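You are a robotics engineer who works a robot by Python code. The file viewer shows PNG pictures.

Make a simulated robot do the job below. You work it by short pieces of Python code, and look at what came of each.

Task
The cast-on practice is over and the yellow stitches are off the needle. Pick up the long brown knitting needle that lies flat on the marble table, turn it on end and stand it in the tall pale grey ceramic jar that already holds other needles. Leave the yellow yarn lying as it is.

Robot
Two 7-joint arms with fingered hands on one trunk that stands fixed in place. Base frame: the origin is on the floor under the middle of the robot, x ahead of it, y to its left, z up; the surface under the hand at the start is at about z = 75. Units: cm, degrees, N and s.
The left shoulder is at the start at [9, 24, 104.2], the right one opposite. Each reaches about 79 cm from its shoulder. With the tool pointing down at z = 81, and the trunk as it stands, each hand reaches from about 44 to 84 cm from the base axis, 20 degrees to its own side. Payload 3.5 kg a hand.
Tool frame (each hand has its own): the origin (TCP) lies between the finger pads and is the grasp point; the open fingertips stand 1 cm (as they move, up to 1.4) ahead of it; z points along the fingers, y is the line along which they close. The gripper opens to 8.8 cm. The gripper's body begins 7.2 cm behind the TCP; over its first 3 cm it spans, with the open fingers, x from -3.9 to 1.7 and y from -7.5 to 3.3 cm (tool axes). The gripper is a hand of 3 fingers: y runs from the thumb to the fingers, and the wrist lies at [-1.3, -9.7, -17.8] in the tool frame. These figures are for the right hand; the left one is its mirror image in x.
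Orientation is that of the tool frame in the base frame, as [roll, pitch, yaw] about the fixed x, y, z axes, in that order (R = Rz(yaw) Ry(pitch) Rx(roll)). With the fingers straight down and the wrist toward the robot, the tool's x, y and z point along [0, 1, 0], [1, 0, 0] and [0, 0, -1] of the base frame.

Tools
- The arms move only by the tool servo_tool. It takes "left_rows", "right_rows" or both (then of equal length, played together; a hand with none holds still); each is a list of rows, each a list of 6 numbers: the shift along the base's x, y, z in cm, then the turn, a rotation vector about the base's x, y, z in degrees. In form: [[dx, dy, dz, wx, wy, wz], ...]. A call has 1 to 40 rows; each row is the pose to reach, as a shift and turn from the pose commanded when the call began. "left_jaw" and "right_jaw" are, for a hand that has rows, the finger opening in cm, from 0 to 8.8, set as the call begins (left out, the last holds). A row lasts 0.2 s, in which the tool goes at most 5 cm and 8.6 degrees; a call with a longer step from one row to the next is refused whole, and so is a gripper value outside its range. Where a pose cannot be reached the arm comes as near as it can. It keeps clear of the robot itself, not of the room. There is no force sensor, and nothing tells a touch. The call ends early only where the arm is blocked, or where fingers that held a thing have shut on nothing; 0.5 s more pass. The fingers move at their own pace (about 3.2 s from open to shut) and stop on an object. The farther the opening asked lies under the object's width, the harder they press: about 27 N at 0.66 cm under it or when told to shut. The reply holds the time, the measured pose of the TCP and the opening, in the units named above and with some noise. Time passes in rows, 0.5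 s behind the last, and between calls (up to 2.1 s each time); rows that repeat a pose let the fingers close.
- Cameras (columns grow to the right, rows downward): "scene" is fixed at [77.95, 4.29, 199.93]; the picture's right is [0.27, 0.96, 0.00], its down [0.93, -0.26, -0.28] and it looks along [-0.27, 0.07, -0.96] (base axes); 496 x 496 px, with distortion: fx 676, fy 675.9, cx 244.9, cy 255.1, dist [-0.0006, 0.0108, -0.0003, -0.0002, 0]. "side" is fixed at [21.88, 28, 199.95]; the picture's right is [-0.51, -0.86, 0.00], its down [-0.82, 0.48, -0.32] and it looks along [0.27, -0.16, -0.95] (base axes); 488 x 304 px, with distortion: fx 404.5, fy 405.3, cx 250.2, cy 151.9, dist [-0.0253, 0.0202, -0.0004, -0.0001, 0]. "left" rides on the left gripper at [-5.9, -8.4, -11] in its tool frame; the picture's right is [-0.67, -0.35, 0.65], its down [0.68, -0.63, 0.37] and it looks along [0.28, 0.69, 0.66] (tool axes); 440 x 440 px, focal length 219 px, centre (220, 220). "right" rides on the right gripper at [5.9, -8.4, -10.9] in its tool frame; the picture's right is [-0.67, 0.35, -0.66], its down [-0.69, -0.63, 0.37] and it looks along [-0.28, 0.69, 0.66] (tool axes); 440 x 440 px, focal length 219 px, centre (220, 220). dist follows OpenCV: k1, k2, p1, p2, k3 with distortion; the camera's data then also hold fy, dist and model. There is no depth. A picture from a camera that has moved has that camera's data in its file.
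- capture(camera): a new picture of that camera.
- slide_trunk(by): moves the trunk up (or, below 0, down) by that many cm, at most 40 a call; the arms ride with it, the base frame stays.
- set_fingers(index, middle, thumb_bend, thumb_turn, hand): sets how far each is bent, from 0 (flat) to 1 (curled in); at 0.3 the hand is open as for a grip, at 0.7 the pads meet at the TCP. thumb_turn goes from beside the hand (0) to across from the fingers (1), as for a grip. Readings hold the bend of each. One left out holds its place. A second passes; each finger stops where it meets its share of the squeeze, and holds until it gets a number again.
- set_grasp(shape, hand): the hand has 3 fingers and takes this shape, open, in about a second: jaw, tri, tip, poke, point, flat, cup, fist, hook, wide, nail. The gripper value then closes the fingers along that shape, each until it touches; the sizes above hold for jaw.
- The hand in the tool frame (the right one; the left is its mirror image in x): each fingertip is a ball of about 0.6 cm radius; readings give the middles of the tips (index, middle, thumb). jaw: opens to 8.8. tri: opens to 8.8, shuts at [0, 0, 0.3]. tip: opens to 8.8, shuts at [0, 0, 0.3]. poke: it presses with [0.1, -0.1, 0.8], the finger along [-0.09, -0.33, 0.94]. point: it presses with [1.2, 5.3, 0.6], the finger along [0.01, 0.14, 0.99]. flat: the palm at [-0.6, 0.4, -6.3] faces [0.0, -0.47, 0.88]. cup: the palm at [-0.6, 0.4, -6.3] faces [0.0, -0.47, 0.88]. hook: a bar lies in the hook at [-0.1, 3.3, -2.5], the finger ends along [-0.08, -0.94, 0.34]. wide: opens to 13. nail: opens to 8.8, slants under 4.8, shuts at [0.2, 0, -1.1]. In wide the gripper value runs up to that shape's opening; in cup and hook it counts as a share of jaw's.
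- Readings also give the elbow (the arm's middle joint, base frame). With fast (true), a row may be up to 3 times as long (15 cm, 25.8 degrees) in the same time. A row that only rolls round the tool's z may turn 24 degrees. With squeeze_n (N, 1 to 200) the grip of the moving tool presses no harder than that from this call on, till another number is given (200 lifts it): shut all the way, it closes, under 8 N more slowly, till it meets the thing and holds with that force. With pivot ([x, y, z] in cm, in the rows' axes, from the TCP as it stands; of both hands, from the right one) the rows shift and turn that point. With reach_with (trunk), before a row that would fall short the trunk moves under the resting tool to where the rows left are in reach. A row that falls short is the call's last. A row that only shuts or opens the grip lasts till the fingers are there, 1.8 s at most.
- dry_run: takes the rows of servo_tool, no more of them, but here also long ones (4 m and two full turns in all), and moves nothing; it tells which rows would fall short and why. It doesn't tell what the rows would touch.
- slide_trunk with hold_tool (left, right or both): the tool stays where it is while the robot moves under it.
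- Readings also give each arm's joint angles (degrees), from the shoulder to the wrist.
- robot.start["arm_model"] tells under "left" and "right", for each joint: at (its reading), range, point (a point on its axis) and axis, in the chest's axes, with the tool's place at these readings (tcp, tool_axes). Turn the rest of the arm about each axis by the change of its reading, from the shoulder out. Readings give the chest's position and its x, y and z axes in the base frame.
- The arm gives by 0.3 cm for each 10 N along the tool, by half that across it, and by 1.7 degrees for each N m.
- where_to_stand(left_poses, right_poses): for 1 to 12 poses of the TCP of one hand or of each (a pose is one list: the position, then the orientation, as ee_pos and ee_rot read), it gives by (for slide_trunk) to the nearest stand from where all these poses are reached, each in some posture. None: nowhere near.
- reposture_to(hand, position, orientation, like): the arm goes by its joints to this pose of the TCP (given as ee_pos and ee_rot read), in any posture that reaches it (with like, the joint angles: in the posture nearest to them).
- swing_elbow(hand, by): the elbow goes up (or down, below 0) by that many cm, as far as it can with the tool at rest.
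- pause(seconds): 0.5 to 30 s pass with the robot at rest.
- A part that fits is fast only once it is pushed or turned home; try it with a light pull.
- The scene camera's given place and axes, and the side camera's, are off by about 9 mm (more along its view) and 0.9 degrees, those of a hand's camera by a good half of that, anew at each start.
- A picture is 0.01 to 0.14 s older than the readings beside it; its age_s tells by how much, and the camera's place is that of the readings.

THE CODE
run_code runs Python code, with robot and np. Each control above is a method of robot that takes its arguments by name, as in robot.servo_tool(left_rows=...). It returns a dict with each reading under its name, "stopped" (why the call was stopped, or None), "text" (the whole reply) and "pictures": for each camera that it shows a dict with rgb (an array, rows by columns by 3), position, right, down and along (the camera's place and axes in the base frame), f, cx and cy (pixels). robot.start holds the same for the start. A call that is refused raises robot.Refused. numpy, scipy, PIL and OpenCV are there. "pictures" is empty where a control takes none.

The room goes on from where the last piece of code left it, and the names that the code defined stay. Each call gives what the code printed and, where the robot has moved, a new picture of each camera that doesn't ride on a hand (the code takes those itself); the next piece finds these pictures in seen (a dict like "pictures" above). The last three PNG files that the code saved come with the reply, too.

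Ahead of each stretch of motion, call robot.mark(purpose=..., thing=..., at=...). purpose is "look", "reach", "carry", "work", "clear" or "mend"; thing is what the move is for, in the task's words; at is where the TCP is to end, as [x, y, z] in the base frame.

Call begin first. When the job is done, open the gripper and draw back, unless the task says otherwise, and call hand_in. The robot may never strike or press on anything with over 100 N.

Request:
begin()

```text
The code runs in /workdir/runs/start0.
clock: 0.0
left_ee_pos: [43.03, 36.13, 106.35]
left_ee_rot: [-179.9, -0.1, 90.0]
left_finger_gap: 8.78
left_shape: jaw
left_bend: [0.3, 0.3, 0.3, 0.97]
left_fingertips: [[-0.52, 4.93, 0.19], [0.9, 5.01, 0.29], [-0.03, -5.06, 0.1]]
left_joint angles: [7.4, 100.1, 45.5, 121.1, 128.0, -105.5, 73.0]
left_elbow: [13.37, 53.18, 110.88]
right_ee_pos: [55.11, -13.39, 99.2]
right_ee_rot: [-179.9, 0.1, 90.1]
right_finger_gap: 8.77
right_shape: jaw
right_bend: [0.3, 0.3, 0.3, 0.97]
right_fingertips: [[0.54, 4.96, 0.22], [-0.92, 5.04, 0.29], [-0.06, -4.95, 0.08]]
right_joint angles: [116.9, 68.4, -80.0, 114.8, -132.5, 92.8, -131.9]
right_elbow: [33.43, -40.8, 117.04]
trunk travel left (down, up): [-13.7, 31.8]
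chest position: [5.31, 0.13, 105.22]
chest axes: [[0.9639, -0.0004, -0.2662], [0.0002, 1.0, -0.0008], [0.2662, 0.0007, 0.9639]]
at 0 s; pictures: scene, side
```

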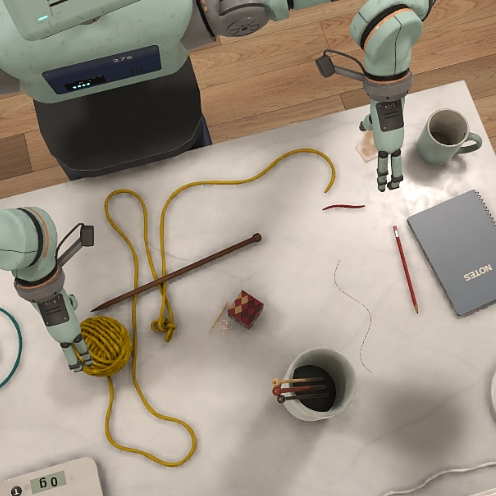

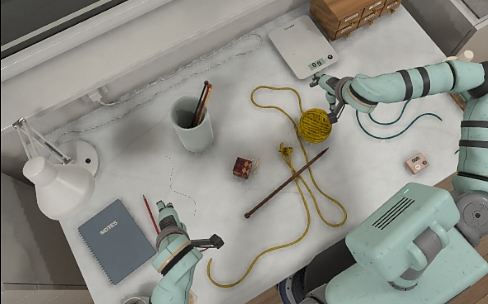

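```python
import cv2
from PIL import Image
print(robot.start.keys())
P=robot.start['pictures']
for k in P: print(k,{a:(b if a!='rgb' else b.shape) for a,b in P[k].items()})
def crop(im,x0,y0,x1,y1,s,name):
    c=cv2.resize(im[y0:y1,x0:x1],None,fx=s,fy=s,interpolation=cv2.INTER_CUBIC)
    Image.fromarray(c).save(name)
crop(P['scene']['rgb'],70,170,290,390,5,'a.png')
crop(P['side']['rgb'],150,60,370,260,5,'b.png')
crop(P['scene']['rgb'],250,320,390,440,7,'c.png')
print(robot.start['arm_model'])
```

```text
dict_keys(['stopped', 'text', 'clock', 'left_ee_pos', 'left_ee_rot', 'left_finger_gap', 'left_shape', 'left_bend', 'left_fingertips', 'left_joint angles', 'left_elbow', 'right_ee_pos', 'right_ee_rot', 'right_finger_gap', 'right_shape', 'right_bend', 'right_fingertips', 'right_joint angles', 'right_elbow', 'trunk travel left (down, up)', 'chest position', 'chest axes', 'pictures', 'arm_model'])
scene {'position': array([ 77.95,   4.29, 199.93]), 'right': array([0.2658, 0.964 , 0.    ]), 'down': array([ 0.9265, -0.2554, -0.2762]), 'along': array([-0.2663,  0.0734, -0.9611]), 'f': 676.0, 'cx': 244.9, 'cy': 255.1, 'fy': 675.9, 'dist': array([-0.0006,  0.0108, -0.0003, -0.0002,  0.    ]), 'model': 'radial', 'age_s': 0.043, 'rgb': (496, 496, 3)}
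right {'position': array([ 46.89,  -7.53, 110.02]), 'right': array([ 0.3497, -0.6697,  0.6551]), 'down': array([-0.6306, -0.6854, -0.3641]), 'along': array([ 0.6928, -0.2859, -0.662 ]), 'f': 219.2, 'cx': 220.0, 'cy': 220.0, 'age_s': 0.024, 'rgb': (440, 440, 3)}
left {'position': array([ 34.7 ,  30.14, 117.13]), 'right': array([-0.3478, -0.6712, -0.6546]), 'down': array([-0.6297,  0.6845, -0.3673]), 'along': array([ 0.6946,  0.2844, -0.6608]), 'f': 219.2, 'cx': 220.0, 'cy': 220.0, 'age_s': 0.045, 'rgb': (440, 440, 3)}
side {'position': array([ 21.88,  28.  , 199.95]), 'right': array([-0.5051, -0.8631,  0.    ]), 'down': array([-0.819 ,  0.4793, -0.3154]), 'along': array([ 0.2723, -0.1593, -0.9489]), 'f': 404.5, 'cx': 250.2, 'cy': 151.9, 'fy': 405.3, 'dist': array([-0.0253,  0.0202, -0.0004, -0.0001,  0.    ]), 'model': 'radial', 'age_s': 0.017, 'rgb': (304, 488, 3)}
{'left': {'at': [7.43, 100.09, 45.47, 121.12, 127.98, -105.54, 73.02], 'range': [[-66.0, 170.0], [-23.0, 147.0], [-147.0, 147.0], [2.0, 144.0], [-164.0, 164.0], [-164.0, 164.0], [-172.0, 172.0]], 'point': [[3.6, 17.22, 0.06], [3.85, 23.95, 0.08], [3.99, 32.84, 1.68], [6.05, 53.15, 7.68], [11.62, 49.53, 14.6], [21.47, 37.14, 25.88], [25.84, 37.15, 22.54]], 'axis': [[0.0013, -0.9551, -0.2962], [0.9912, -0.0381, 0.1271], [-0.0151, -0.9841, -0.177], [0.799, 0.0945, -0.5938], [-0.5068, 0.6374, -0.5805], [-0.9002, -0.2535, -0.3542], [-0.7944, -0.0011, 0.6075]], 'slides': [False, False, False, False, False, False, False], 'tcp': [35.58, 35.89, 11.36], 'tool_axes': [[-0.001, 1.0, 0.0005], [0.9632, 0.0008, 0.2688], [0.2688, 0.0008, -0.9632]]}, 'right': {'at': [116.92, 68.43, -80.04, 114.84, -132.45, 92.76, -131.94], 'range': [[-66.0, 170.0], [-23.0, 147.0], [-147.0, 147.0], [2.0, 144.0], [-164.0, 164.0], [-164.0, 164.0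], [-172.0, 172.0]], 'point': [[3.61, -17.38, 0.03], [5.37, -23.27, 2.8], [10.4, -29.25, 7.34], [23.88, -41.06, 18.8], [28.96, -33.24, 21.04], [35.09, -14.83, 22.23], [39.46, -14.83, 18.89]], 'axis': [[-0.0009, -0.9556, 0.2948], [0.4558, -0.2628, -0.8504], [0.5565, -0.6615, 0.5027], [-0.5691, 0.1373, 0.8108], [0.3156, 0.9469, 0.0611], [0.0053, 0.5791, -0.8153], [0.794, 0.0006, -0.6079]], 'slides': [False, False, False, False, False, False, False], 'tcp': [49.2, -13.55, 7.7], 'tool_axes': [[-0.0005, 1.0, 0.0004], [0.9634, 0.0003, 0.2683], [0.2683, 0.0005, -0.9634]]}}
at 0 s; pictures: a.png, b.png, c.png
```

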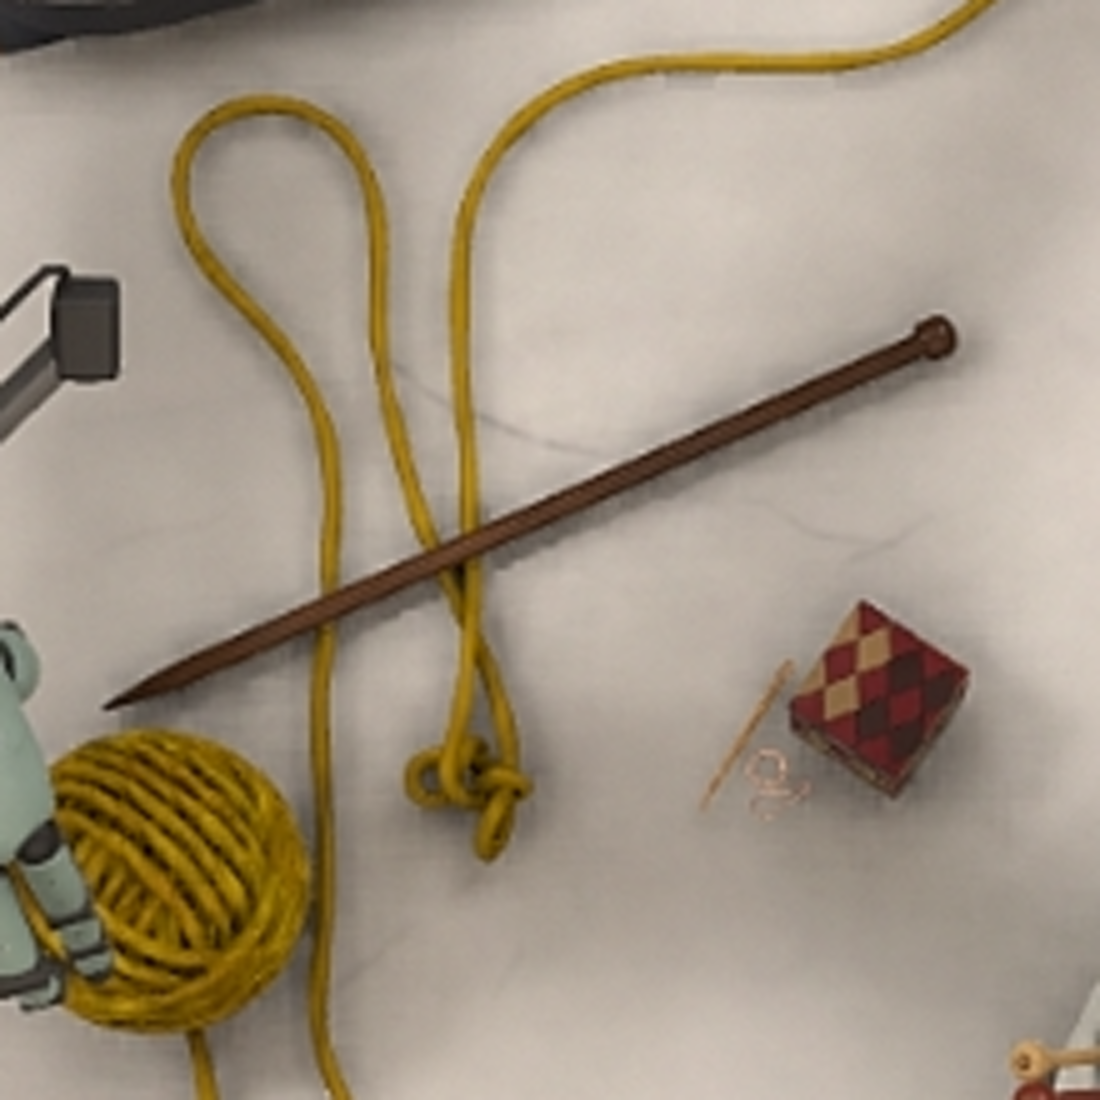

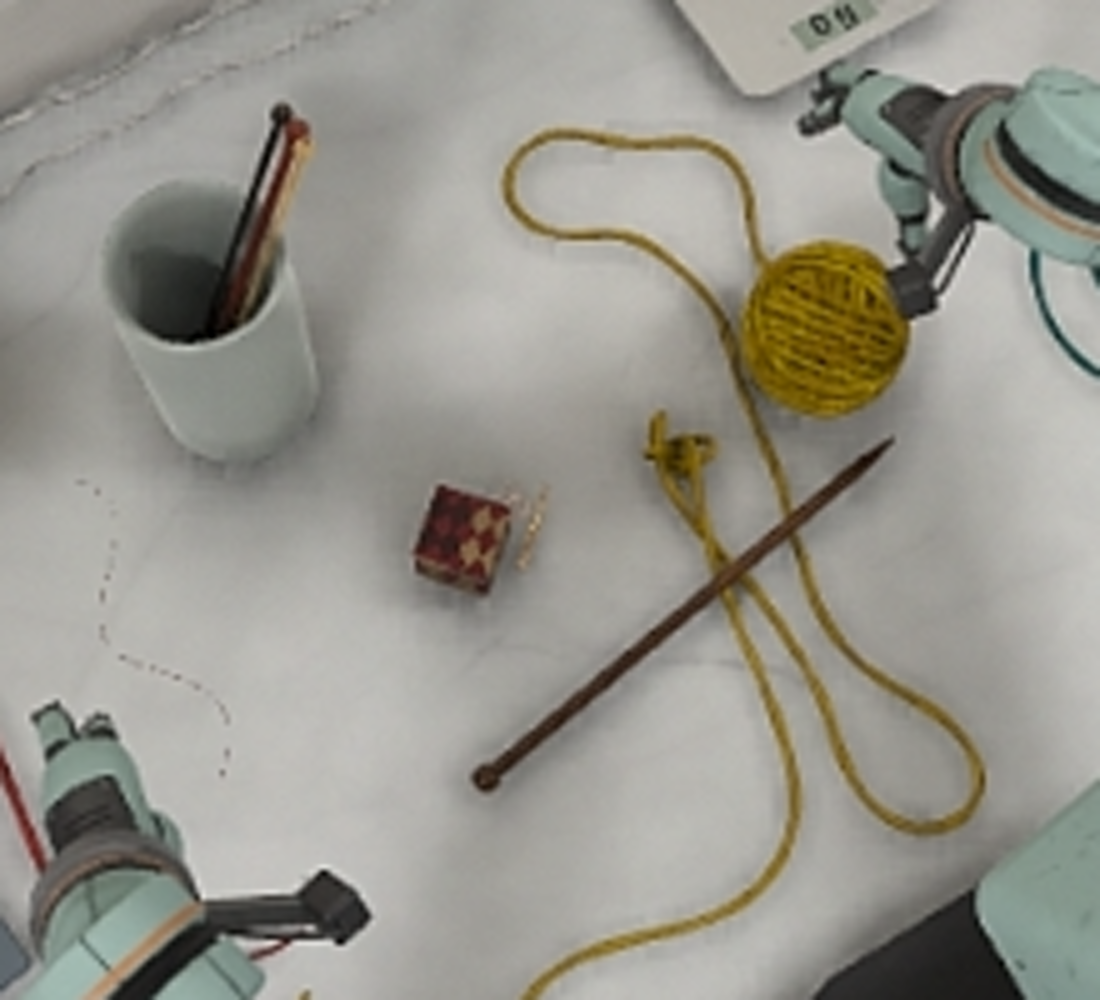

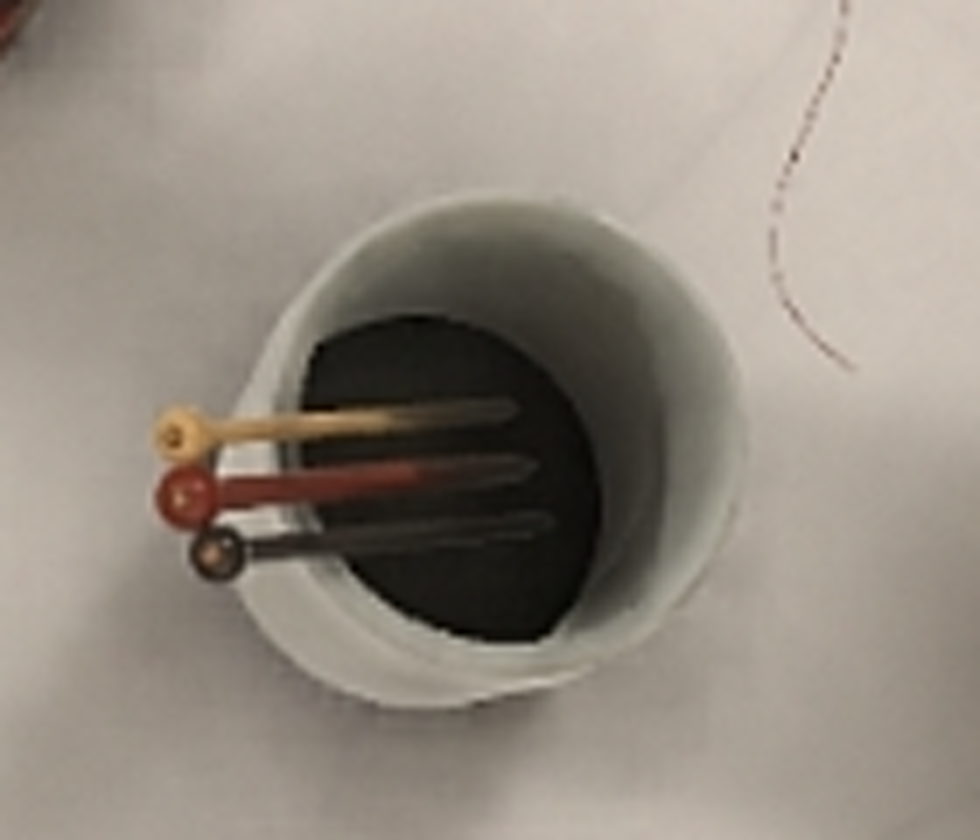

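```python
crop(P['right']['rgb'],0,0,440,440,2.5,'a.png')
crop(P['left']['rgb'],0,0,440,440,2.5,'b.png')
def ray(c,u,v):
    fx=c['f'];fy=c.get('fy',fx)
    K=np.array([[fx,0,c['cx']],[0,fy,c['cy']],[0,0,1.]])
    d=np.array(c.get('dist',np.zeros(5)),float)
    p=cv2.undistortPoints(np.array([[[u,v]]],float),K,d)[0,0]
    r=p[0]*np.array(c['right'])+p[1]*np.array(c['down'])+np.array(c['along'])
    return np.array(c['position'],float),r/np.linalg.norm(r)
def onz(c,u,v,z):
    o,r=ray(c,u,v);return o+r*(z-o[2])/r[2]
def tri(rs):
    A=np.zeros((3,3));b=np.zeros(3)
    for o,r in rs:
        M=np.eye(3)-np.outer(r,r);A+=M;b+=M@o
    p=np.linalg.solve(A,b)
    return p,[round(float(np.linalg.norm(np.cross(p-o,r))),2) for o,r in rs]
def proj(c,p):
    q=np.array(p,float)-c['position']
    x=q@c['right'];y=q@c['down'];z=q@c['along']
    x/=z;y/=z
    d=c.get('dist',np.zeros(5));r2=x*x+y*y
    k=1+d[0]*r2+d[1]*r2*r2
    return np.array([c['cx']+c['f']*x*k,c['cy']+c.get('fy',c['f'])*y*k])
S=P['scene'];D=P['side']
def sa(x,y):return (70+(x+.5)/5-.5,170+(y+.5)/5-.5)
def sb(x,y):return (150+(x+.5)/5-.5,60+(y+.5)/5-.5)
def sc(x,y):return (250+(x+.5)/7-.5,320+(y+.5)/7-.5)
np.set_printoptions(precision=2,suppress=True)
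for n,a,b in [('knob',sa(935,337),sb(487,777)),('tip',sa(105,708),sb(893,438)),('black',sc(216,553),sb(281,113)),('red',sc(186,497),sb(297,131)),('tan',sc(182,436),sb(303,147)),('boxcorner',sa(864,600),sb(416,566)),('ball',sa(160,880),sb(826,327)),('rimc',sc(510,440),sb(197,265))]:
    print(n,tri([ray(S,*a),ray(D,*b)]),onz(S,*a,75.7),onz(D,*b,75.7))
```

```text
knob (array([40.4 , 17.63, 74.17]), [0.61, 0.61]) [40.63 16.92 75.7 ] [40.39 18.32 75.7 ]
tip (array([ 46.23, -16.64,  74.19]), [0.55, 0.55]) [ 46.38 -16.9   75.7 ] [ 46.11 -15.57  75.7 ]
black (array([ 72.82,  11.47, 102.32]), [0.53, 0.53]) [71.17 12.8  75.7 ] [86.98  7.59 75.7 ]
red (array([ 71.57,  11.21, 102.06]), [0.52, 0.52]) [69.61 12.45 75.7 ] [85.21  7.3  75.7 ]
tan (array([ 70.4 ,  11.44, 102.4 ]), [0.52, 0.52]) [68.08 12.78 75.7 ] [83.94  7.52 75.7 ]
boxcorner (array([52.02, 13.61, 81.43]), [2.55, 2.55]) [49.93 11.53 75.7 ] [54.29 15.46 75.7 ]
ball (array([ 53.95, -15.44,  78.51]), [0.38, 0.38]) [ 53.23 -16.26  75.7 ] [ 54.81 -16.06  75.7 ]
rimc (array([71.61, 18.94, 93.  ]), [0.34, 0.34]) [70.44 20.95 75.7 ] [79.82 17.83 75.7 ]
at 0 s; pictures: a.png, b.png
```

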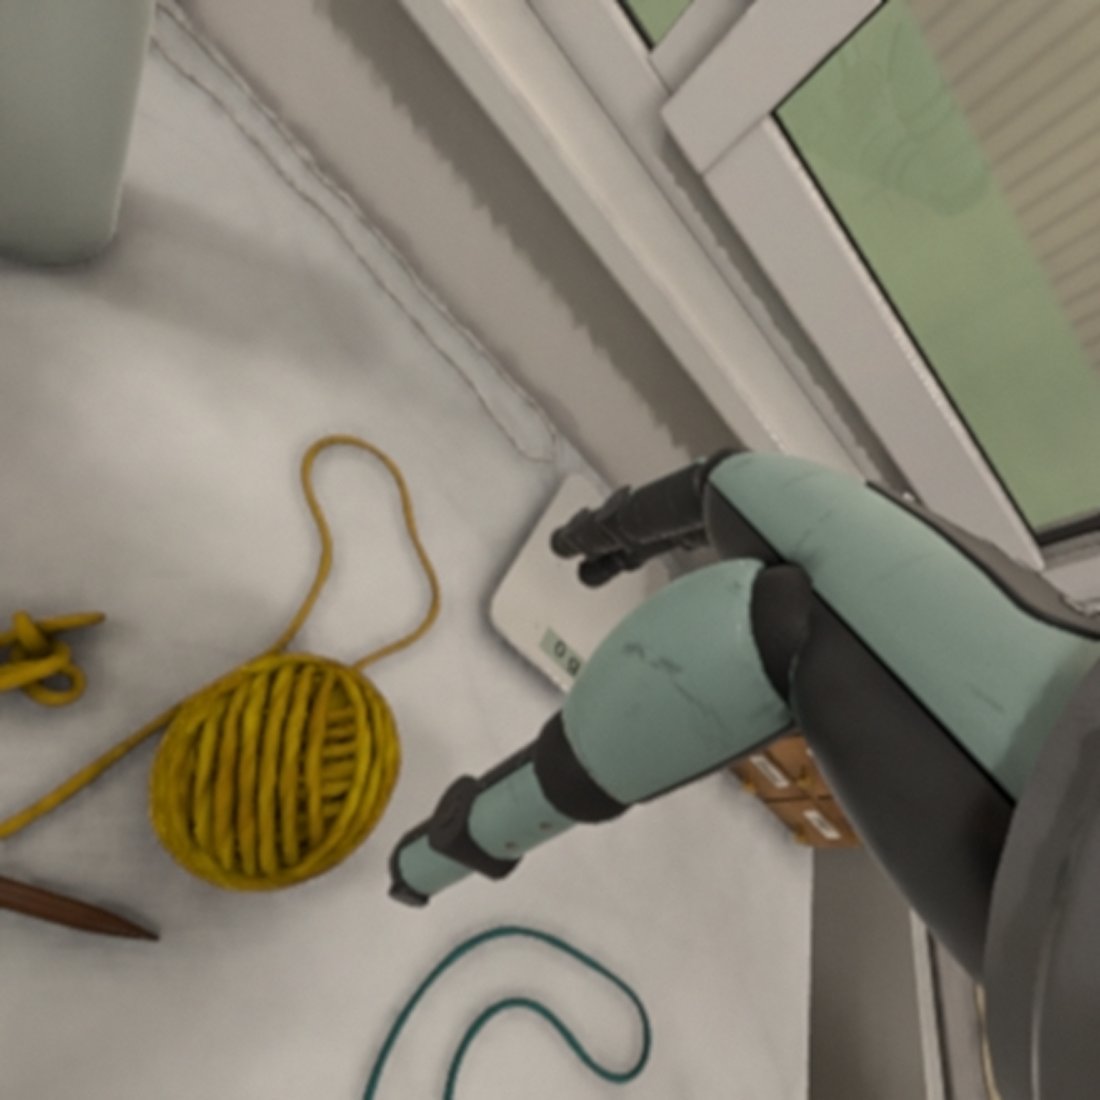

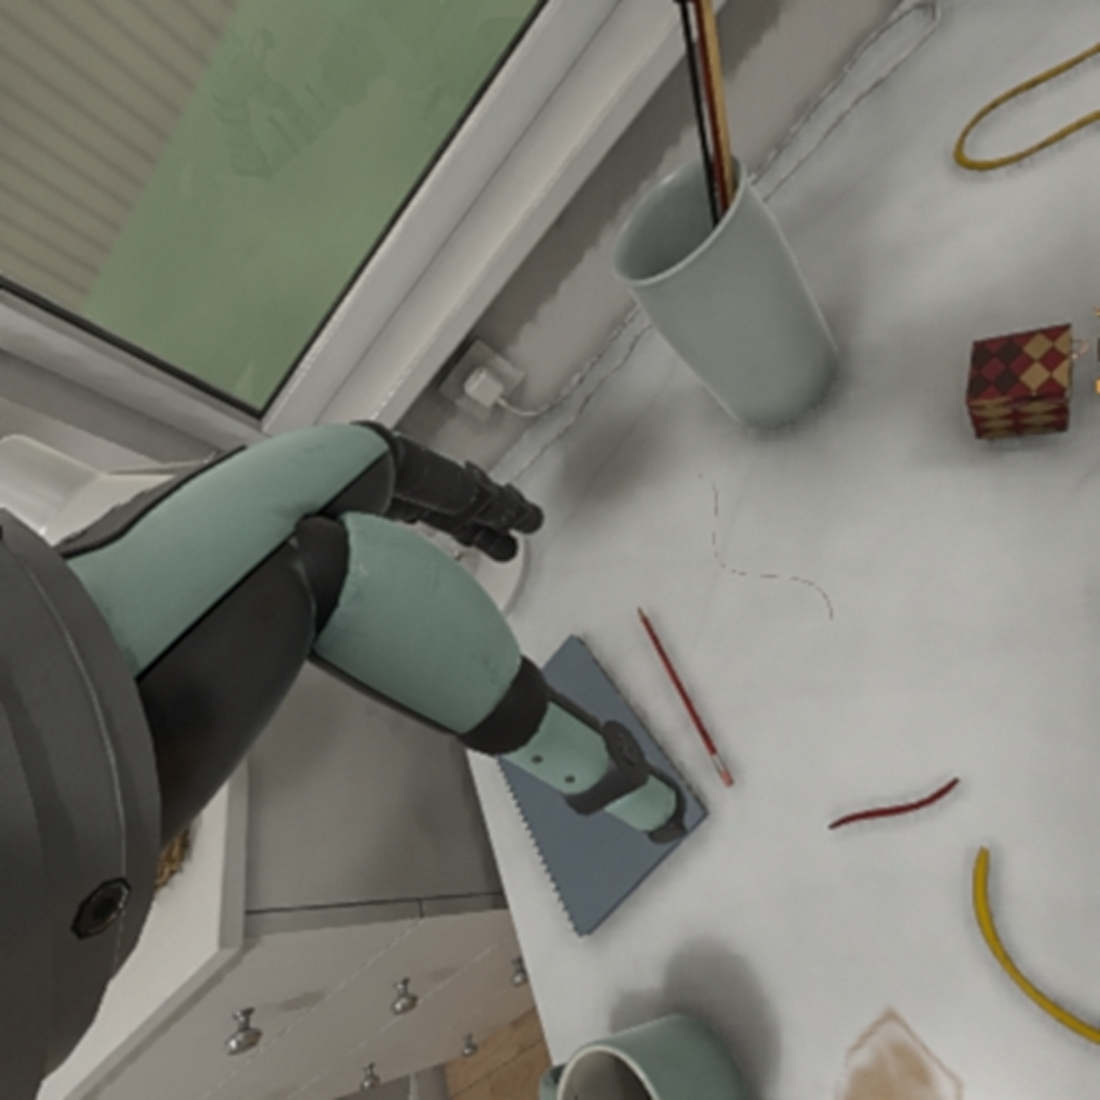

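```python
from scipy.spatial.transform import Rotation as Rot, Slerp
crop(P['scene']['rgb'],300,100,496,330,5,'a.png')
crop(P['side']['rgb'],60,150,280,304,5,'b.png')
crop(P['scene']['rgb'],0,270,140,496,5,'c.png')
def Rm(e):return Rot.from_euler('xyz',e,degrees=True)
def upright(a,lean=None):
    a=np.radians(a);z=np.array([np.cos(a),np.sin(a),0]);x=np.array([0,0,1.]);y=np.cross(z,x)
    return Rot.from_matrix(np.c_[x,y,z])
st=robot.start
def row(p0,R0,p,R):return [float(v) for v in list(np.array(p)-p0)+list((R*R0.inv()).as_rotvec(degrees=True))]
Rg=Rm([180,0,99.6])
for h,angs in (('left',[-20,0,20,40]),('right',[50,65])):
    p0=np.array(st[h+'_ee_pos']);R0=Rm(st[h+'_ee_rot'])
    for a in angs:
        rows=[row(p0,R0,[42,8.5,84],Rg),row(p0,R0,[42,8.5,76],Rg),row(p0,R0,[42,8.5,90],Rg),row(p0,R0,[69,20,123],upright(a)),row(p0,R0,[69,20,101],upright(a))]
        r=robot.dry_run(**{h+'_rows':rows})
        print(h,a,r['text'])
print(r)
```

```text
left -20 left hand would fall short: row 1, 2, 3, 4 (row 1: joint 1, 2 at its end (1 is at the shoulder); short by 7.3 cm and 2.0 degrees; another posture of the arm reaches the last pose; with reach_with the robot looks for a place from which the rows are in reach)
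left fingertips at the last pose, as now bent (base frame): [[67.3, 15.2, 100.7], [67.4, 15.1, 102.1], [70.6, 24.5, 101.1]]
left 0 left hand would fall short: row 1, 2, 3, 4 (row 1: joint 1, 2 at its end (1 is at the shoulder); short by 7.3 cm and 2.0 degrees; another posture of the arm reaches the last pose; with reach_with the robot looks for a place from which the rows are in reach)
left fingertips at the last pose, as now bent (base frame): [[69.0, 15.0, 100.7], [69.1, 14.9, 102.1], [68.9, 24.9, 101.1]]
left 20 left hand would fall short: row 1, 2, 3, 4 (row 1: joint 1, 2 at its end (1 is at the shoulder); short by 7.3 cm and 2.0 degrees; another posture of the arm reaches the last pose; with reach_with the robot looks for a place from which the rows are in reach)
left fingertips at the last pose, as now bent (base frame): [[70.7, 15.3, 100.7], [70.8, 15.3, 102.1], [67.2, 24.6, 101.1]]
left 40 left hand would fall short: row 1, 2, 3, 4, 5 (row 1: joint 1, 2 at its end (1 is at the shoulder); short by 7.3 cm and 2.0 degrees; another posture of the arm reaches the last pose; with reach_with the robot looks for a place from which the rows are in reach)
left fingertips at the last pose, as now bent (base frame): [[72.1, 16.2, 100.7], [72.3, 16.2, 102.1], [65.7, 23.8, 101.1]]
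right 50 right hand would fall short: row 5 (row 5: the arm would meet the robot's body; short by 12.4 cm and 0.0 degrees; another posture of the arm reaches the last pose; with reach_with the robot looks for a place from which the rows are in reach)
right fingertips at the last pose, as now bent (base frame): [[72.8, 16.9, 101.6], [72.9, 16.9, 100.2], [65.2, 23.2, 101.2]]
right 65 right hand would fall short: row 5 (row 5: joint 5 at its end (1 is at the shoulder); short by 16.2 cm and 0.0 degrees; another posture of the arm reaches the last pose; with reach_with the robot looks for a place from which the rows are in reach)
right fingertips at the last pose, as now bent (base frame): [[73.4, 18.0, 101.6], [73.6, 18.1, 100.2], [64.4, 22.1, 101.2]]
{'stopped': None, 'text': 'right hand would fall short: row 5 (row 5: joint 5 at its end (1 is at the shoulder); short by 16.2 cm and 0.0 degrees; another posture of the arm reaches the last pose; with reach_with the robot looks for a place from which the rows are in reach)\nright fingertips at the last pose, as now bent (base frame): [[73.4, 18.0, 101.6], [73.6, 18.1, 100.2], [64.4, 22.1, 101.2]]', 'right hand would fall short': 'row 5 (row 5: joint 5 at its end (1 is at the shoulder); short by 16.2 cm and 0.0 degrees; another posture of the arm reaches the last pose; with reach_with the robot looks for a place from which the rows are in reach)', 'right fingertips at the last pose, as now bent (base frame)': [[73.4, 18.0, 101.6], [73.6, 18.1, 100.2], [64.4, 22.1, 101.2]], 'pictures': {}}
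at 0 s; pictures: scene, side, a.png, b.png, c.png
```

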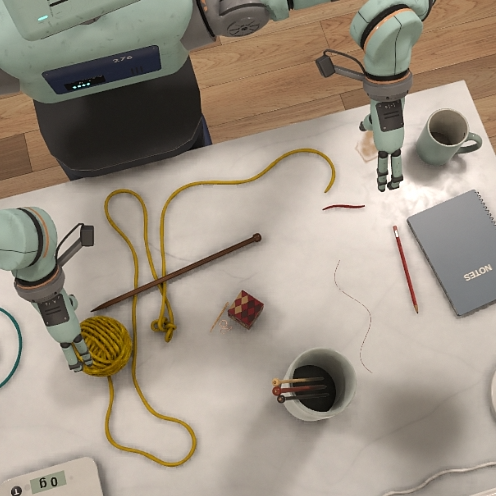

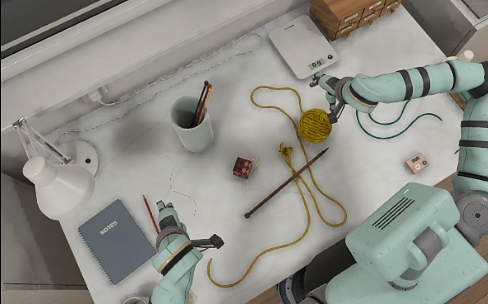

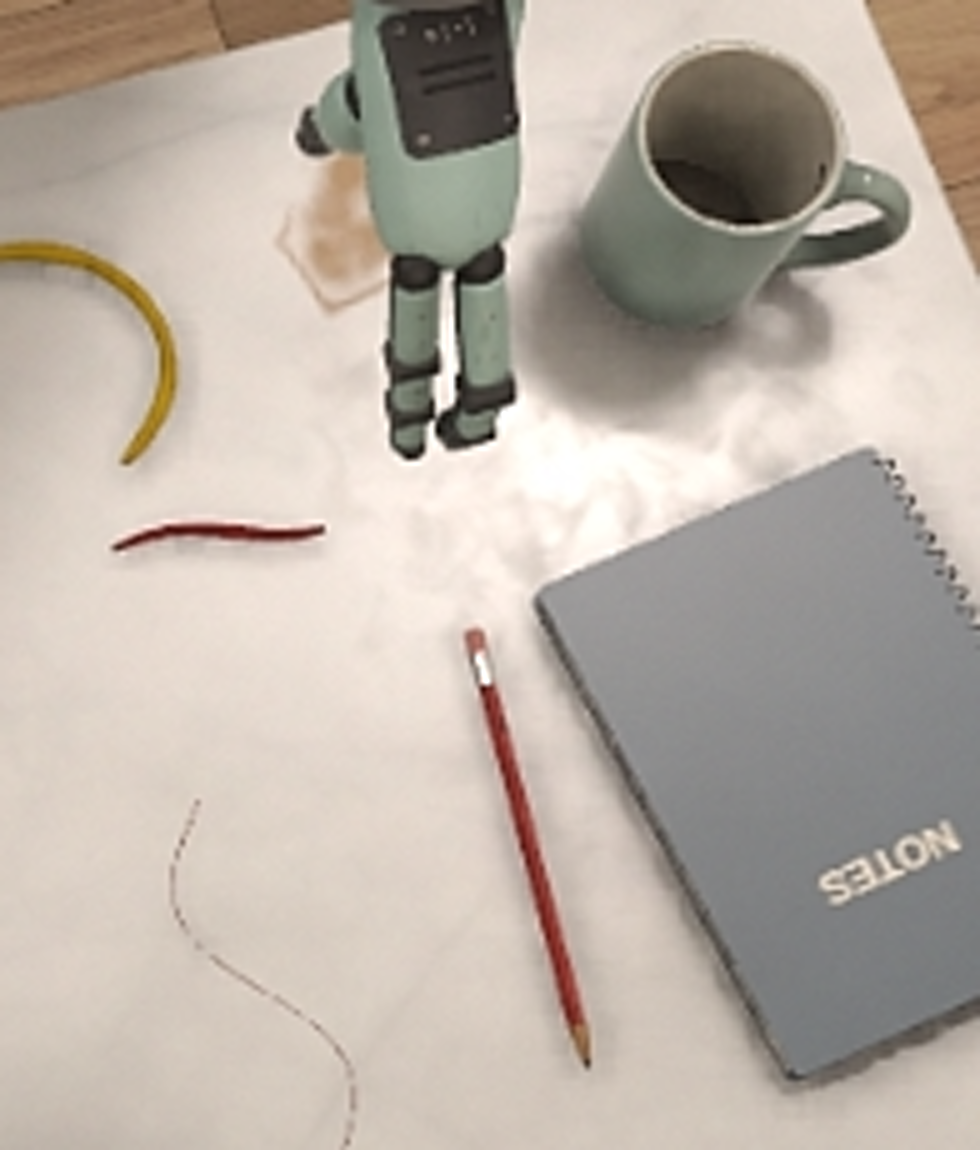

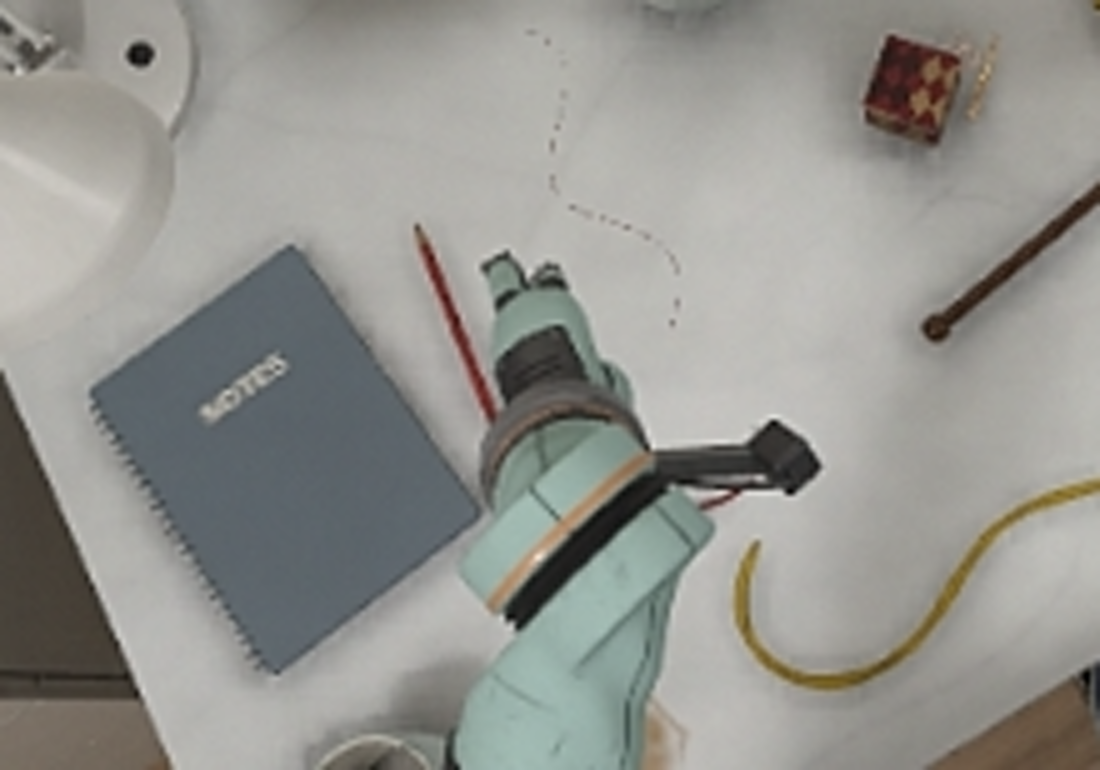

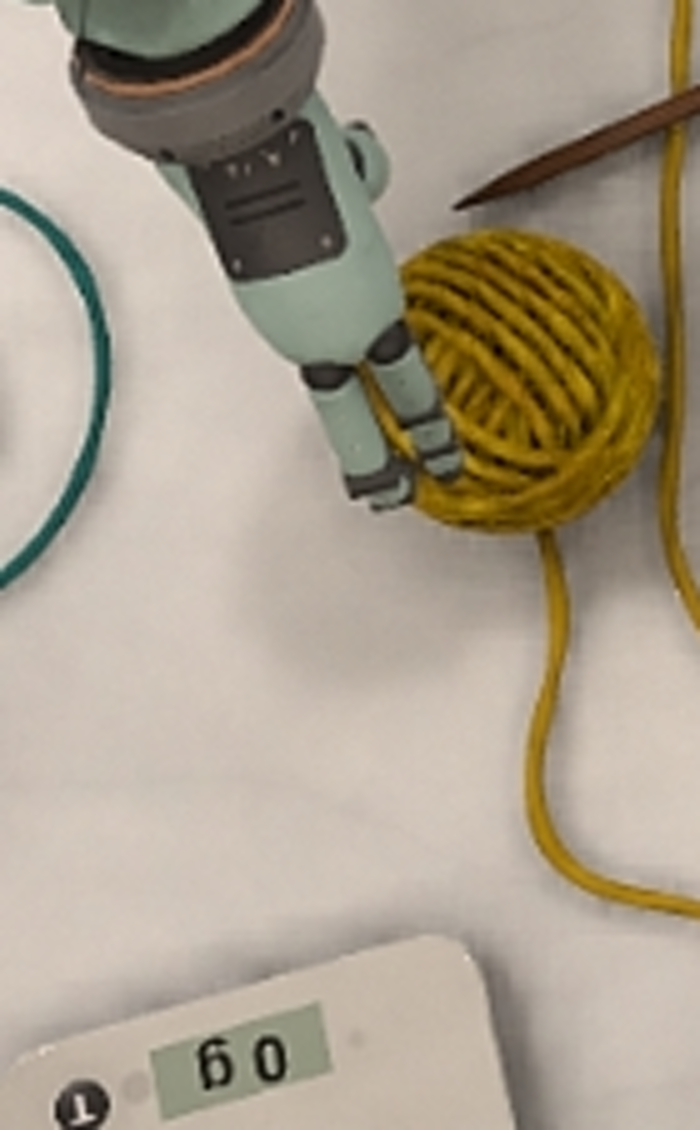

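```python
from scipy.optimize import least_squares
AM=st['arm_model']
CP=np.array(st['chest position']);CA=np.array(st['chest axes']).T
def fk(h,q,CP=CP,CA=CA,pts=False):
    m=AM[h];R=np.eye(3);t=np.zeros(3);out=[]
    for i in range(7):
        a=np.array(m['axis'][i]);a/=np.linalg.norm(a);p=np.array(m['point'][i])
        out.append(CP+CA@(R@p+t))
        Ri=Rot.from_rotvec(a*np.radians(q[i]-m['at'][i])).as_matrix()
        t=R@(p-Ri@p)+t;R=R@Ri
    p=CP+CA@(R@np.array(m['tcp'])+t);T=CA@R@np.array(m['tool_axes']).T
    return (p,T,np.array(out)) if pts else (p,T)
print(fk('right',st['right_joint angles'],pts=True))
def ik(h,p,R,q0,w=0.003):
    rg=np.array(AM[h]['range'])
    def f(q):
        pp,T=fk(h,q)
        return np.r_[pp-p,0.3*(Rot.from_matrix(T)*R.inv()).as_rotvec(degrees=True),w*(q-q0)]
    s=least_squares(f,np.clip(q0,rg[:,0]+1.1,rg[:,1]-1.1),bounds=(rg[:,0]+1,rg[:,1]-1),max_nfev=60)
    return s.x,np.linalg.norm(s.fun[:6])
np.set_printoptions(precision=1,suppress=True,linewidth=170)
q=np.array(st['right_joint angles'])
for p,R in [([42,8.5,84],Rg),([42,8.5,76],Rg),([42,8.5,90],Rg),([69,20,123],upright(50)),([69,20,112],upright(50)),([69,20,101],upright(50))]:
    q,e=ik('right',np.array(p),R,q);print(p,q,round(e,2),fk('right',q,pts=True)[2][[3,5]].ravel())
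rng=np.random.default_rng(0)
rg=np.array(AM['right']['range'])
for a in (20,35,50,65):
  print(a)
  for i in range(10):
    q,e=ik('right',np.array([69,20,104]),upright(a),rng.uniform(rg[:,0],rg[:,1]),0.001)
    if e<0.3:print(q,fk('right',q,pts=True)[2][[3,5]].ravel())
```

```text
(array([ 54.8 , -13.43,  99.57]), array([[ 0.,  1.,  0.],
       [ 1., -0.,  0.],
       [ 0.,  0., -1.]]), array([[  8.79, -17.25, 104.3 ],
       [ 11.23, -23.14, 106.51],
       [ 17.29, -29.12, 109.55],
       [ 33.34, -40.92, 117.01],
       [ 38.83, -33.1 , 117.82],
       [ 45.06, -14.69, 117.33],
       [ 48.39, -14.69, 112.95]]))
[42, 8.5, 84] [ 112.2   24.3  -88.7  115.6 -156.8  102.9 -100.8] 0.0 [ 41.2 -20.6 109.8  32.7   5.6 101.8]
[42, 8.5, 76] [ 106.9   19.2  -98.6  111.1 -163.    95.8  -92.2] 0.0 [ 41.2 -19.  105.8  32.7   5.6  93.8]
[42, 8.5, 90] [ 120.4   27.8  -85.   116.4 -146.7  102.2 -103. ] 0.0 [ 40.2 -21.2 114.8  32.7   5.6 107.8]
[69, 20, 123] [ 135.    14.3  -90.1   54.1 -163.    62.2  -17.8] 0.01 [ 36.4 -12.5 119.8  50.1  12.6 121.7]
[69, 20, 112] [ 138.6    9.7 -116.4   63.  -163.    61.1   12.6] 0.01 [ 35.5 -10.5 119.6  50.1  12.6 110.7]
[69, 20, 101] [ 136.    -2.6 -136.1   61.4 -163.    61.5   34.3] 0.0 [ 34.6  -6.  115.2  50.1  12.6  99.7]
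20
35
[ 141.3  -14.  -146.    48.8 -130.7   64.6   19.6] [ 30.9  -1.4 114.4  48.9  17.7 102.7]
[ 95.5  -8.4 -48.   49.1 126.6  84.  -35.9] [ 36.2  -7.8  98.8  48.9  17.7 102.7]
[  96.3   -7.7  -50.    49.2   -2.7  -84.7 -166.2] [ 36.4  -7.9  99.2  48.9  17.7 102.7]
[ 88.3 -17.4 -26.2  48.6 108.8  74.5 -42.3] [ 33.5  -5.5  95.8  48.9  17.7 102.7]
50
[ 76.8 -22.   -8.5  62.  -35.4 -48.8 146. ] [ 31.2  -5.8  91.3  50.1  12.6 102.7]
[ 76.8 -22.   -8.5  62.  -35.4 -48.8 146. ] [ 31.2  -5.8  91.3  50.1  12.6 102.7]
[ 84.7  -4.7 -37.2  62.5 -12.7 -63.8 171. ] [ 36.5 -11.3  94.4  50.1  12.6 102.7]
[ 76.8 -22.   -8.5  62.  -35.4 -48.8 146. ] [ 31.2  -5.8  91.3  50.1  12.6 102.7]
[ 137.8    0.9 -131.6   62.8 -163.    61.1   29.8] [ 34.8  -7.1 116.9  50.1  12.6 102.7]
65
[ 81.8   1.1 -34.9  66.7  -2.5 -45.1 153. ] [ 37.4 -14.5  93.4  52.7   8.  102.7]
[ 76.2 -10.3 -16.8  66.4  -6.1 -40.8 130.4] [ 34.3 -10.6  90.8  52.7   8.  102.7]
[105.   17.3 -79.1  67.6 162.1  51.4  -5.6] [ 41.1 -18.2 105.4  52.7   8.  102.7]
[ 84.7   4.9 -41.7  66.9  -0.8 -46.5 161.1] [ 38.4 -15.7  94.9  52.7   8.  102.7]
[ 122.    16.4 -106.9   67.6   16.3  -51.7 -131.2] [ 39.8 -15.6 113.   52.7   8.  102.7]
[ 74.8 -16.6  -7.4  66.2 153.   38.5 -81.5] [ 32.6  -8.4  90.3  52.7   8.  102.7]
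at 0 s; pictures: none, as the robot has not moved
```

```python
def mk(x0,y0,s):return lambda x,y:(x0+(x+.5)/s-.5,y0+(y+.5)/s-.5)
s2=mk(300,100,5);d2=mk(60,150,5);hh=mk(0,0,2.5);s3=mk(0,270,5)
cams={'S':(S,'S'),'D':(D,'D'),'L':(P['left'],'L'),'R':(P['right'],'R')}
# name: (height over table or None, obs)
F={'knob':(0.85,{'S':sa(935,337),'D':sb(487,777)}),
'tip':(None,{'S':sa(104,708),'D':sb(894,437),'R':hh(160,938)}),
'black':(None,{'S':sc(216,553),'D':sb(281,113)}),
'red':(None,{'S':sc(186,497),'D':sb(297,131)}),
'tan':(None,{'S':sc(182,436),'D':sb(303,147)}),
'ball':(None,{'S':sa(158,881),'D':sb(826,327),'R':hh(278,769)}),
'ptip':(0.35,{'S':s2(588,1068),'D':d2(417,224),'L':hh(640,607)}),
'pend':(0.35,{'S':s2(473,628),'L':hh(729,784)}),
'yend':(0.3,{'S':s2(126,463),'D':d2(757,541),'L':hh(984,849)}),
'r1':(0.2,{'S':s2(113,549),'L':hh(959,780)}),
'r2':(0.2,{'S':s2(326,529),'L':hh(830,827)}),
'nb1':(1.0,{'S':s2(537,596),'D':d2(481,514),'L':hh(706,815)}),
'nb2':(1.0,{'S':s2(792,1075),'D':d2(290,243),'L':hh(574,634)}),
'nb3':(1.0,{'S':s2(872,447),'D':d2(276,675),'L':hh(584,937)}),
'stain':(0,{'S':s2(330,311),'L':hh(890,1012)}),
'thr':(0,{'S':s2(199,800),'D':d2(672,327),'L':hh(832,617)}),
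'bx1':(None,{'S':sa(864,600),'D':sb(492,577),'L':hh(1070,392)}),
'bx2':(None,{'S':sa(969,673),'D':sb(415,555),'L':hh(968,402)}),
'bx3':(None,{'S':sa(897,778),'D':sb(439,484),'L':hh(974,340)}),
'bx4':(None,{'S':sa(791,705),'D':sb(514,505),'L':hh(1072,324)}),
'disp':(None,{'S':s3(241,1060),'D':sb(833,19)}),
}
def adj(c,d):
    M=np.c_[c['right'],c['down'],c['along']]
    M2=M@Rot.from_rotvec(d[3:],degrees=True).as_matrix()
    c=dict(c);c['position']=c['position']+M@d[:3];c['right'],c['down'],c['along']=M2.T
    return c
G=['S','D','L','R'];sig={'S':[.5,.5,.9,.5,.5,.5],'D':[.5,.5,.9,.5,.5,.5],'L':[.3,.3,.4,.3,.3,.3],'R':[.3,.3,.4,.3,.3,.3]}
def tipw(r,h,i):return np.array(r[h+'_ee_pos'])+Rm(r[h+'_ee_rot']).apply(r[h+'_fingertips'][i])
known=[('R',tipw(st,'right',0),hh(567,541),2),('R',tipw(st,'right',1),hh(594,571),2),('R',tipw(st,'right',2),hh(412,882),2),
('L',tipw(st,'left',0),hh(528,517),2),('L',tipw(st,'left',1),hh(503,546),2),('L',tipw(st,'left',2),hh(665,820),2),('S',tipw(st,'left',0),s2(408,441),1.5),('S',tipw(st,'left',2),s2(314,138),1.5),('D',tipw(st,'right',2),sb(910,245),1.5)]
for k,p,uv,s in known:print(k,proj(cams[k][0],p),np.array(uv))
def BA(verbose=True):
    names=list(F)
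    X0=[tri([ray(cams[k][0],*uv) for k,uv in F[n][1].items()])[0] for n in names]
    def f(x):
        d={g:x[6*i:6*i+6] for i,g in enumerate(G)};zt=x[24];X=x[25:].reshape(-1,3)
        C={k:adj(c,d[g]) for k,(c,g) in cams.items()}
        r=[d[g]/sig[g] for g in G]+[[(zt-75)/1.0]]
        for n,p in zip(names,X):
            for k,uv in F[n][1].items():r.append((proj(C[k],p)-uv)/0.6)
            if F[n][0] is not None:r.append([(p[2]-zt-F[n][0])/(0.1+0.2*F[n][0])])
        for k,p,uv,s in known:r.append((proj(C[k],p)-uv)/s)
        return np.concatenate(r)
    s=least_squares(f,np.r_[np.zeros(24),75,np.ravel(X0)],loss='soft_l1')
    x=s.x;sd=np.sqrt(np.diag(np.linalg.inv(s.jac.T@s.jac)))
    d={g:x[6*i:6*i+6] for i,g in enumerate(G)}
    if verbose:
        with np.printoptions(precision=2):
            print('cost',s.cost,len(s.fun),'table',x[24],sd[24]);print(d)
            for i,n in enumerate(names):print(n,x[25+3*i:28+3*i],sd[25+3*i:28+3*i])
    return d,x[24],dict(zip(names,x[25:].reshape(-1,3)))
dd,zt,X=BA()
```

```text
R [231.3 212.1] [226.5 216.1]
R [242.4 223.9] [237.3 228.1]
R [180.3 337.1] [164.5 352.5]
L [206.7 213. ] [210.9 206.5]
L [196.2 224.6] [200.9 218.1]
L [258.9 338.2] [265.7 327.7]
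S [394.5 188.6] [381.2 187.8]
S [376.4 128.5] [362.4 127.2]
D [329.2 110.5] [331.6 108.6]
cost 44.41864807426932 162 table 74.5843400718277 0.4343697263700038
{'S': array([ 0.77, -0.19, -0.49, -0.39,  0.64,  0.09]), 'D': array([-0.05, -0.07,  0.34,  0.33, -0.55,  0.26]), 'L': array([-0.35,  0.19, -0.4 , -0.9 , -0.03,  0.24]), 'R': array([ 0.53, -0.36,  0.64, -0.03, -0.09, -0.02])}
knob [41.83 18.93 75.41] [0.22 0.17 0.49]
tip [ 47.63 -15.04  75.72] [0.17 0.27 1.01]
black [ 73.74  12.52 103.22] [0.25 0.2  0.49]
red [ 72.49  12.27 102.96] [0.24 0.2  0.49]
tan [ 71.32  12.51 103.29] [0.24 0.2  0.49]
ball [ 55.05 -13.99  79.01] [0.2  0.21 0.62]
ptip [64.22 44.03 74.86] [0.29 0.28 0.45]
pend [46.69 45.57 75.04] [0.26 0.27 0.46]
yend [36.3  34.67 74.84] [0.23 0.2  0.46]
r1 [39.58 33.08 74.75] [0.22 0.19 0.45]
r2 [41.1  41.29 74.8 ] [0.25 0.24 0.45]
nb1 [45.98 48.36 75.27] [0.27 0.29 0.5 ]
nb2 [66.68 51.21 75.57] [0.31 0.33 0.46]
nb3 [43.82 62.91 75.53] [0.32 0.4  0.48]
stain [32.23 44.65 74.59] [0.28 0.27 0.45]
thr [50.43 33.11 74.63] [0.27 0.22 0.45]
bx1 [51.87 13.04 79.14] [0.2  0.17 0.42]
bx2 [55.59 16.13 79.25] [0.21 0.16 0.42]
bx3 [58.68 12.6  79.41] [0.22 0.16 0.43]
bx4 [55.04  9.54 79.3 ] [0.21 0.16 0.43]
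disp [ 75.18 -28.5   75.88] [0.35 0.37 0.89]
at 0 s; pictures: none, as the robot has not moved
```

```python
C={k:adj(c,dd[g]) for k,(c,g) in cams.items()}
print('rim',tri([ray(C['S'],*sc(510,437)),ray(C['D'],*sb(197,265)),ray(C['L'],*hh(682,222))]))
for uv in [(510,190),(748,440),(510,682),(275,440)]:print(onz(C['S'],*sc(*uv),94))
print('floor')
for uv in [(420,315),(602,500),(510,643),(520,405),(538,467),(555,520)]:print(onz(C['S'],*sc(*uv),75.5))
h='right';p0=np.array(st[h+'_ee_pos']);R0=Rm(st[h+'_ee_rot'])
g=np.array([42.8,13,75.7])
for a in (40,50,60,70,80):
  for lean in ((0,0),(-8,0),(0,-8),(0,8)):
    Ru=Rot.from_rotvec([lean[0],lean[1],0],degrees=True)*upright(a)
    rows=[row(p0,R0,g+[0,0,8],Rg),row(p0,R0,g,Rg),row(p0,R0,g+[0,0,12],Rg),row(p0,R0,[70,21.5,126],Ru),row(p0,R0,[70,21.5,104],Ru)]
    r=robot.dry_run(right_rows=rows)
    print(a,lean,r['text'].split('\n')[0][:150])
```

```text
rim (array([72.6, 20. , 94. ]), [0.29, 0.1, 0.2])
[67.4 21.9 94. ]
[74.1 25.3 94. ]
[77.7 18.6 94. ]
[71.3 15.2 94. ]
floor
[68.1 21.5 75.5]
[73.9 24.7 75.5]
[76.7 21.3 75.5]
[71.  23.4 75.5]
[72.6 23.3 75.5]
[74.1 23.4 75.5]
40 (0, 0) right hand would fall short: row 4, 5 (row 4: the arm would meet the robot's body; short by 5.5 cm and 12.0 degrees; the last pose is in reach with th
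40 (-8, 0) right hand would fall short: row 4, 5 (row 4: the arm would meet the robot's body; short by 5.0 cm and 10.0 degrees; the last pose is in reach with th
40 (0, -8) right hand would fall short: row 4, 5 (row 4: the arm would meet the robot's body; short by 5.8 cm and 13.0 degrees; the last pose is in reach with th
40 (0, 8) right hand would fall short: row 4, 5 (row 4: the arm would meet the robot's body; short by 6.0 cm and 13.0 degrees; another posture of the arm reache
50 (0, 0) right hand would fall short: row 4, 5 (row 4: the arm would meet the robot's body; short by 2.0 cm and 4.0 degrees; another posture of the arm reaches
50 (-8, 0) right hand would fall short: row 4, 5 (row 4: the arm would meet the robot's body; short by 2.2 cm and 4.0 degrees; another posture of the arm reaches
50 (0, -8) right hand would fall short: row 4, 5 (row 4: the arm would meet the robot's body; short by 2.0 cm and 4.0 degrees; another posture of the arm reaches
50 (0, 8) right hand would fall short: row 4, 5 (row 4: the arm would meet the robot's body; short by 2.6 cm and 5.0 degrees; another posture of the arm reaches
60 (0, 0) right hand would fall short: row 5 (row 5: the arm would meet the robot's body; short by 9.9 cm and 0.0 degrees; another posture of the arm reaches th
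60 (-8, 0) right hand would fall short: row 5 (row 5: the arm would meet the robot's body; short by 5.8 cm and 0.0 degrees; another posture of the arm reaches th
60 (0, -8) right hand would fall short: row 5 (row 5: the arm would meet the robot's body; short by 17.9 cm and 0.0 degrees; another posture of the arm reaches t
60 (0, 8) right hand would fall short: row 5 (row 5: the arm would meet the robot's body; short by 1.4 cm and 0.0 degrees; another posture of the arm reaches th
70 (0, 0) right hand would fall short: row 5 (row 5: joint 5 at its end (1 is at the shoulder); short by 13.9 cm and 0.0 degrees; another posture of the arm rea
70 (-8, 0) right hand would fall short: row 5 (row 5: joint 5 at its end (1 is at the shoulder); short by 8.5 cm and 0.0 degrees; another posture of the arm reac
70 (0, -8) right hand would fall short: row 5 (row 5: joint 5 at its end (1 is at the shoulder); short by 20.9 cm and 0.0 degrees; another posture of the arm rea
70 (0, 8) right hand would fall short: row 5 (row 5: joint 5 at its end (1 is at the shoulder); short by 6.2 cm and 0.0 degrees; another posture of the arm reac
80 (0, 0) every row is in reach
80 (-8, 0) every row is in reach
80 (0, -8) every row is in reach
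80 (0, 8) every row is in reach
at 0 s; pictures: scene, side
```

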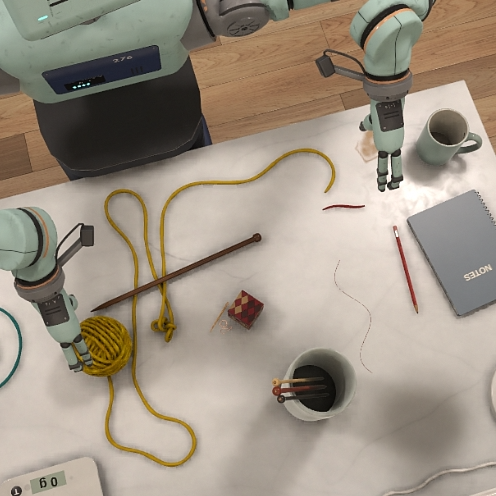

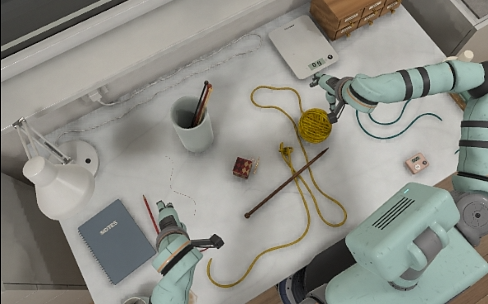

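```python
def held(a,tip,top,L=28.):
    u=np.array(top,float)-tip;u/=np.linalg.norm(u)
    ax=np.cross([0,0,1],u);n=np.linalg.norm(ax)
    Rl=Rot.from_rotvec(ax/n*np.arcsin(n)) if n>1e-9 else Rot.identity()
    return np.array(tip)+L*u,Rl*upright(a)
for amid in (80,90):
 for a in (55,60,65,70):
    W=[(g+[0,0,8],Rg),(g,Rg),(g+[0,0,12],Rg),([58,17,120],upright(amid)),held(a,[69.8,20.5,97],[69.8,20.5,120]),held(a,[69.6,19.5,86],[69.7,20.5,94]),held(a,[69.6,18.3,75.3],[69.9,22.3,94])]
    W.append((W[-1][0]+W[-1][1].apply([0,0,-6]),W[-1][1]))
    W.append((W[-1][0]+[-10,-10,3],W[-1][1]))
    r=robot.dry_run(right_rows=[row(p0,R0,p,R) for p,R in W])
    print(amid,a,r['text'].split('\n')[0][:150])
    p,R=W[6];print('  knobs in tool',[R.inv().apply(X[n]-p) for n in ('tan','red','black')])
```

```text
80 55 right hand would fall short: row 4, 5, 7, 8, 9 (row 4: joint 5 at its end (1 is at the shoulder); short by 2.6 cm and 7.0 degrees; another posture of 
  knobs in tool [array([-1.8,  7.7, -8.7]), array([-2.2,  8.7, -8.2]), array([-1.8,  9.6, -7.3])]
80 60 right hand would fall short: row 4, 5, 7, 8, 9 (row 4: joint 5 at its end (1 is at the shoulder); short by 2.6 cm and 7.0 degrees; another posture of 
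  knobs in tool [array([-1.8,  6.9, -9.3]), array([-2.2,  8. , -8.9]), array([-1.8,  9. , -8.1])]
80 65 right hand would fall short: row 4, 5, 7, 8, 9 (row 4: joint 5 at its end (1 is at the shoulder); short by 2.6 cm and 7.0 degrees; another posture of 
  knobs in tool [array([-1.8,  6. , -9.9]), array([-2.2,  7.2, -9.5]), array([-1.8,  8.2, -8.8])]
80 70 right hand would fall short: row 4, 5, 7, 8, 9 (row 4: joint 5 at its end (1 is at the shoulder); short by 2.6 cm and 7.0 degrees; another posture of 
  knobs in tool [array([ -1.8,   5.2, -10.4]), array([ -2.2,   6.3, -10.1]), array([-1.8,  7.4, -9.5])]
90 55 right hand would fall short: row 7, 8, 9 (row 7: the arm would meet the robot's body; short by 10.7 cm and 4.0 degrees; another posture of the arm rea
  knobs in tool [array([-1.8,  7.7, -8.7]), array([-2.2,  8.7, -8.2]), array([-1.8,  9.6, -7.3])]
90 60 right hand would fall short: row 7, 8, 9 (row 7: the arm would meet the robot's body; short by 6.5 cm and 3.0 degrees; another posture of the arm reac
  knobs in tool [array([-1.8,  6.9, -9.3]), array([-2.2,  8. , -8.9]), array([-1.8,  9. , -8.1])]
90 65 right hand would fall short: row 7, 8, 9 (row 7: the arm would meet the robot's body; short by 5.3 cm and 3.0 degrees; another posture of the arm reac
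  knobs in tool [array([-1.8,  6. , -9.9]), array([-2.2,  7.2, -9.5]), array([-1.8,  8.2, -8.8])]
90 70 right hand would fall short: row 7, 8, 9 (row 7: joint 5 at its end (1 is at the shoulder); short by 6.5 cm and 3.0 degrees; another posture of the ar
  knobs in tool [array([ -1.8,   5.2, -10.4]), array([ -2.2,   6.3, -10.1]), array([-1.8,  7.4, -9.5])]
at 0 s; pictures: scene, side
```

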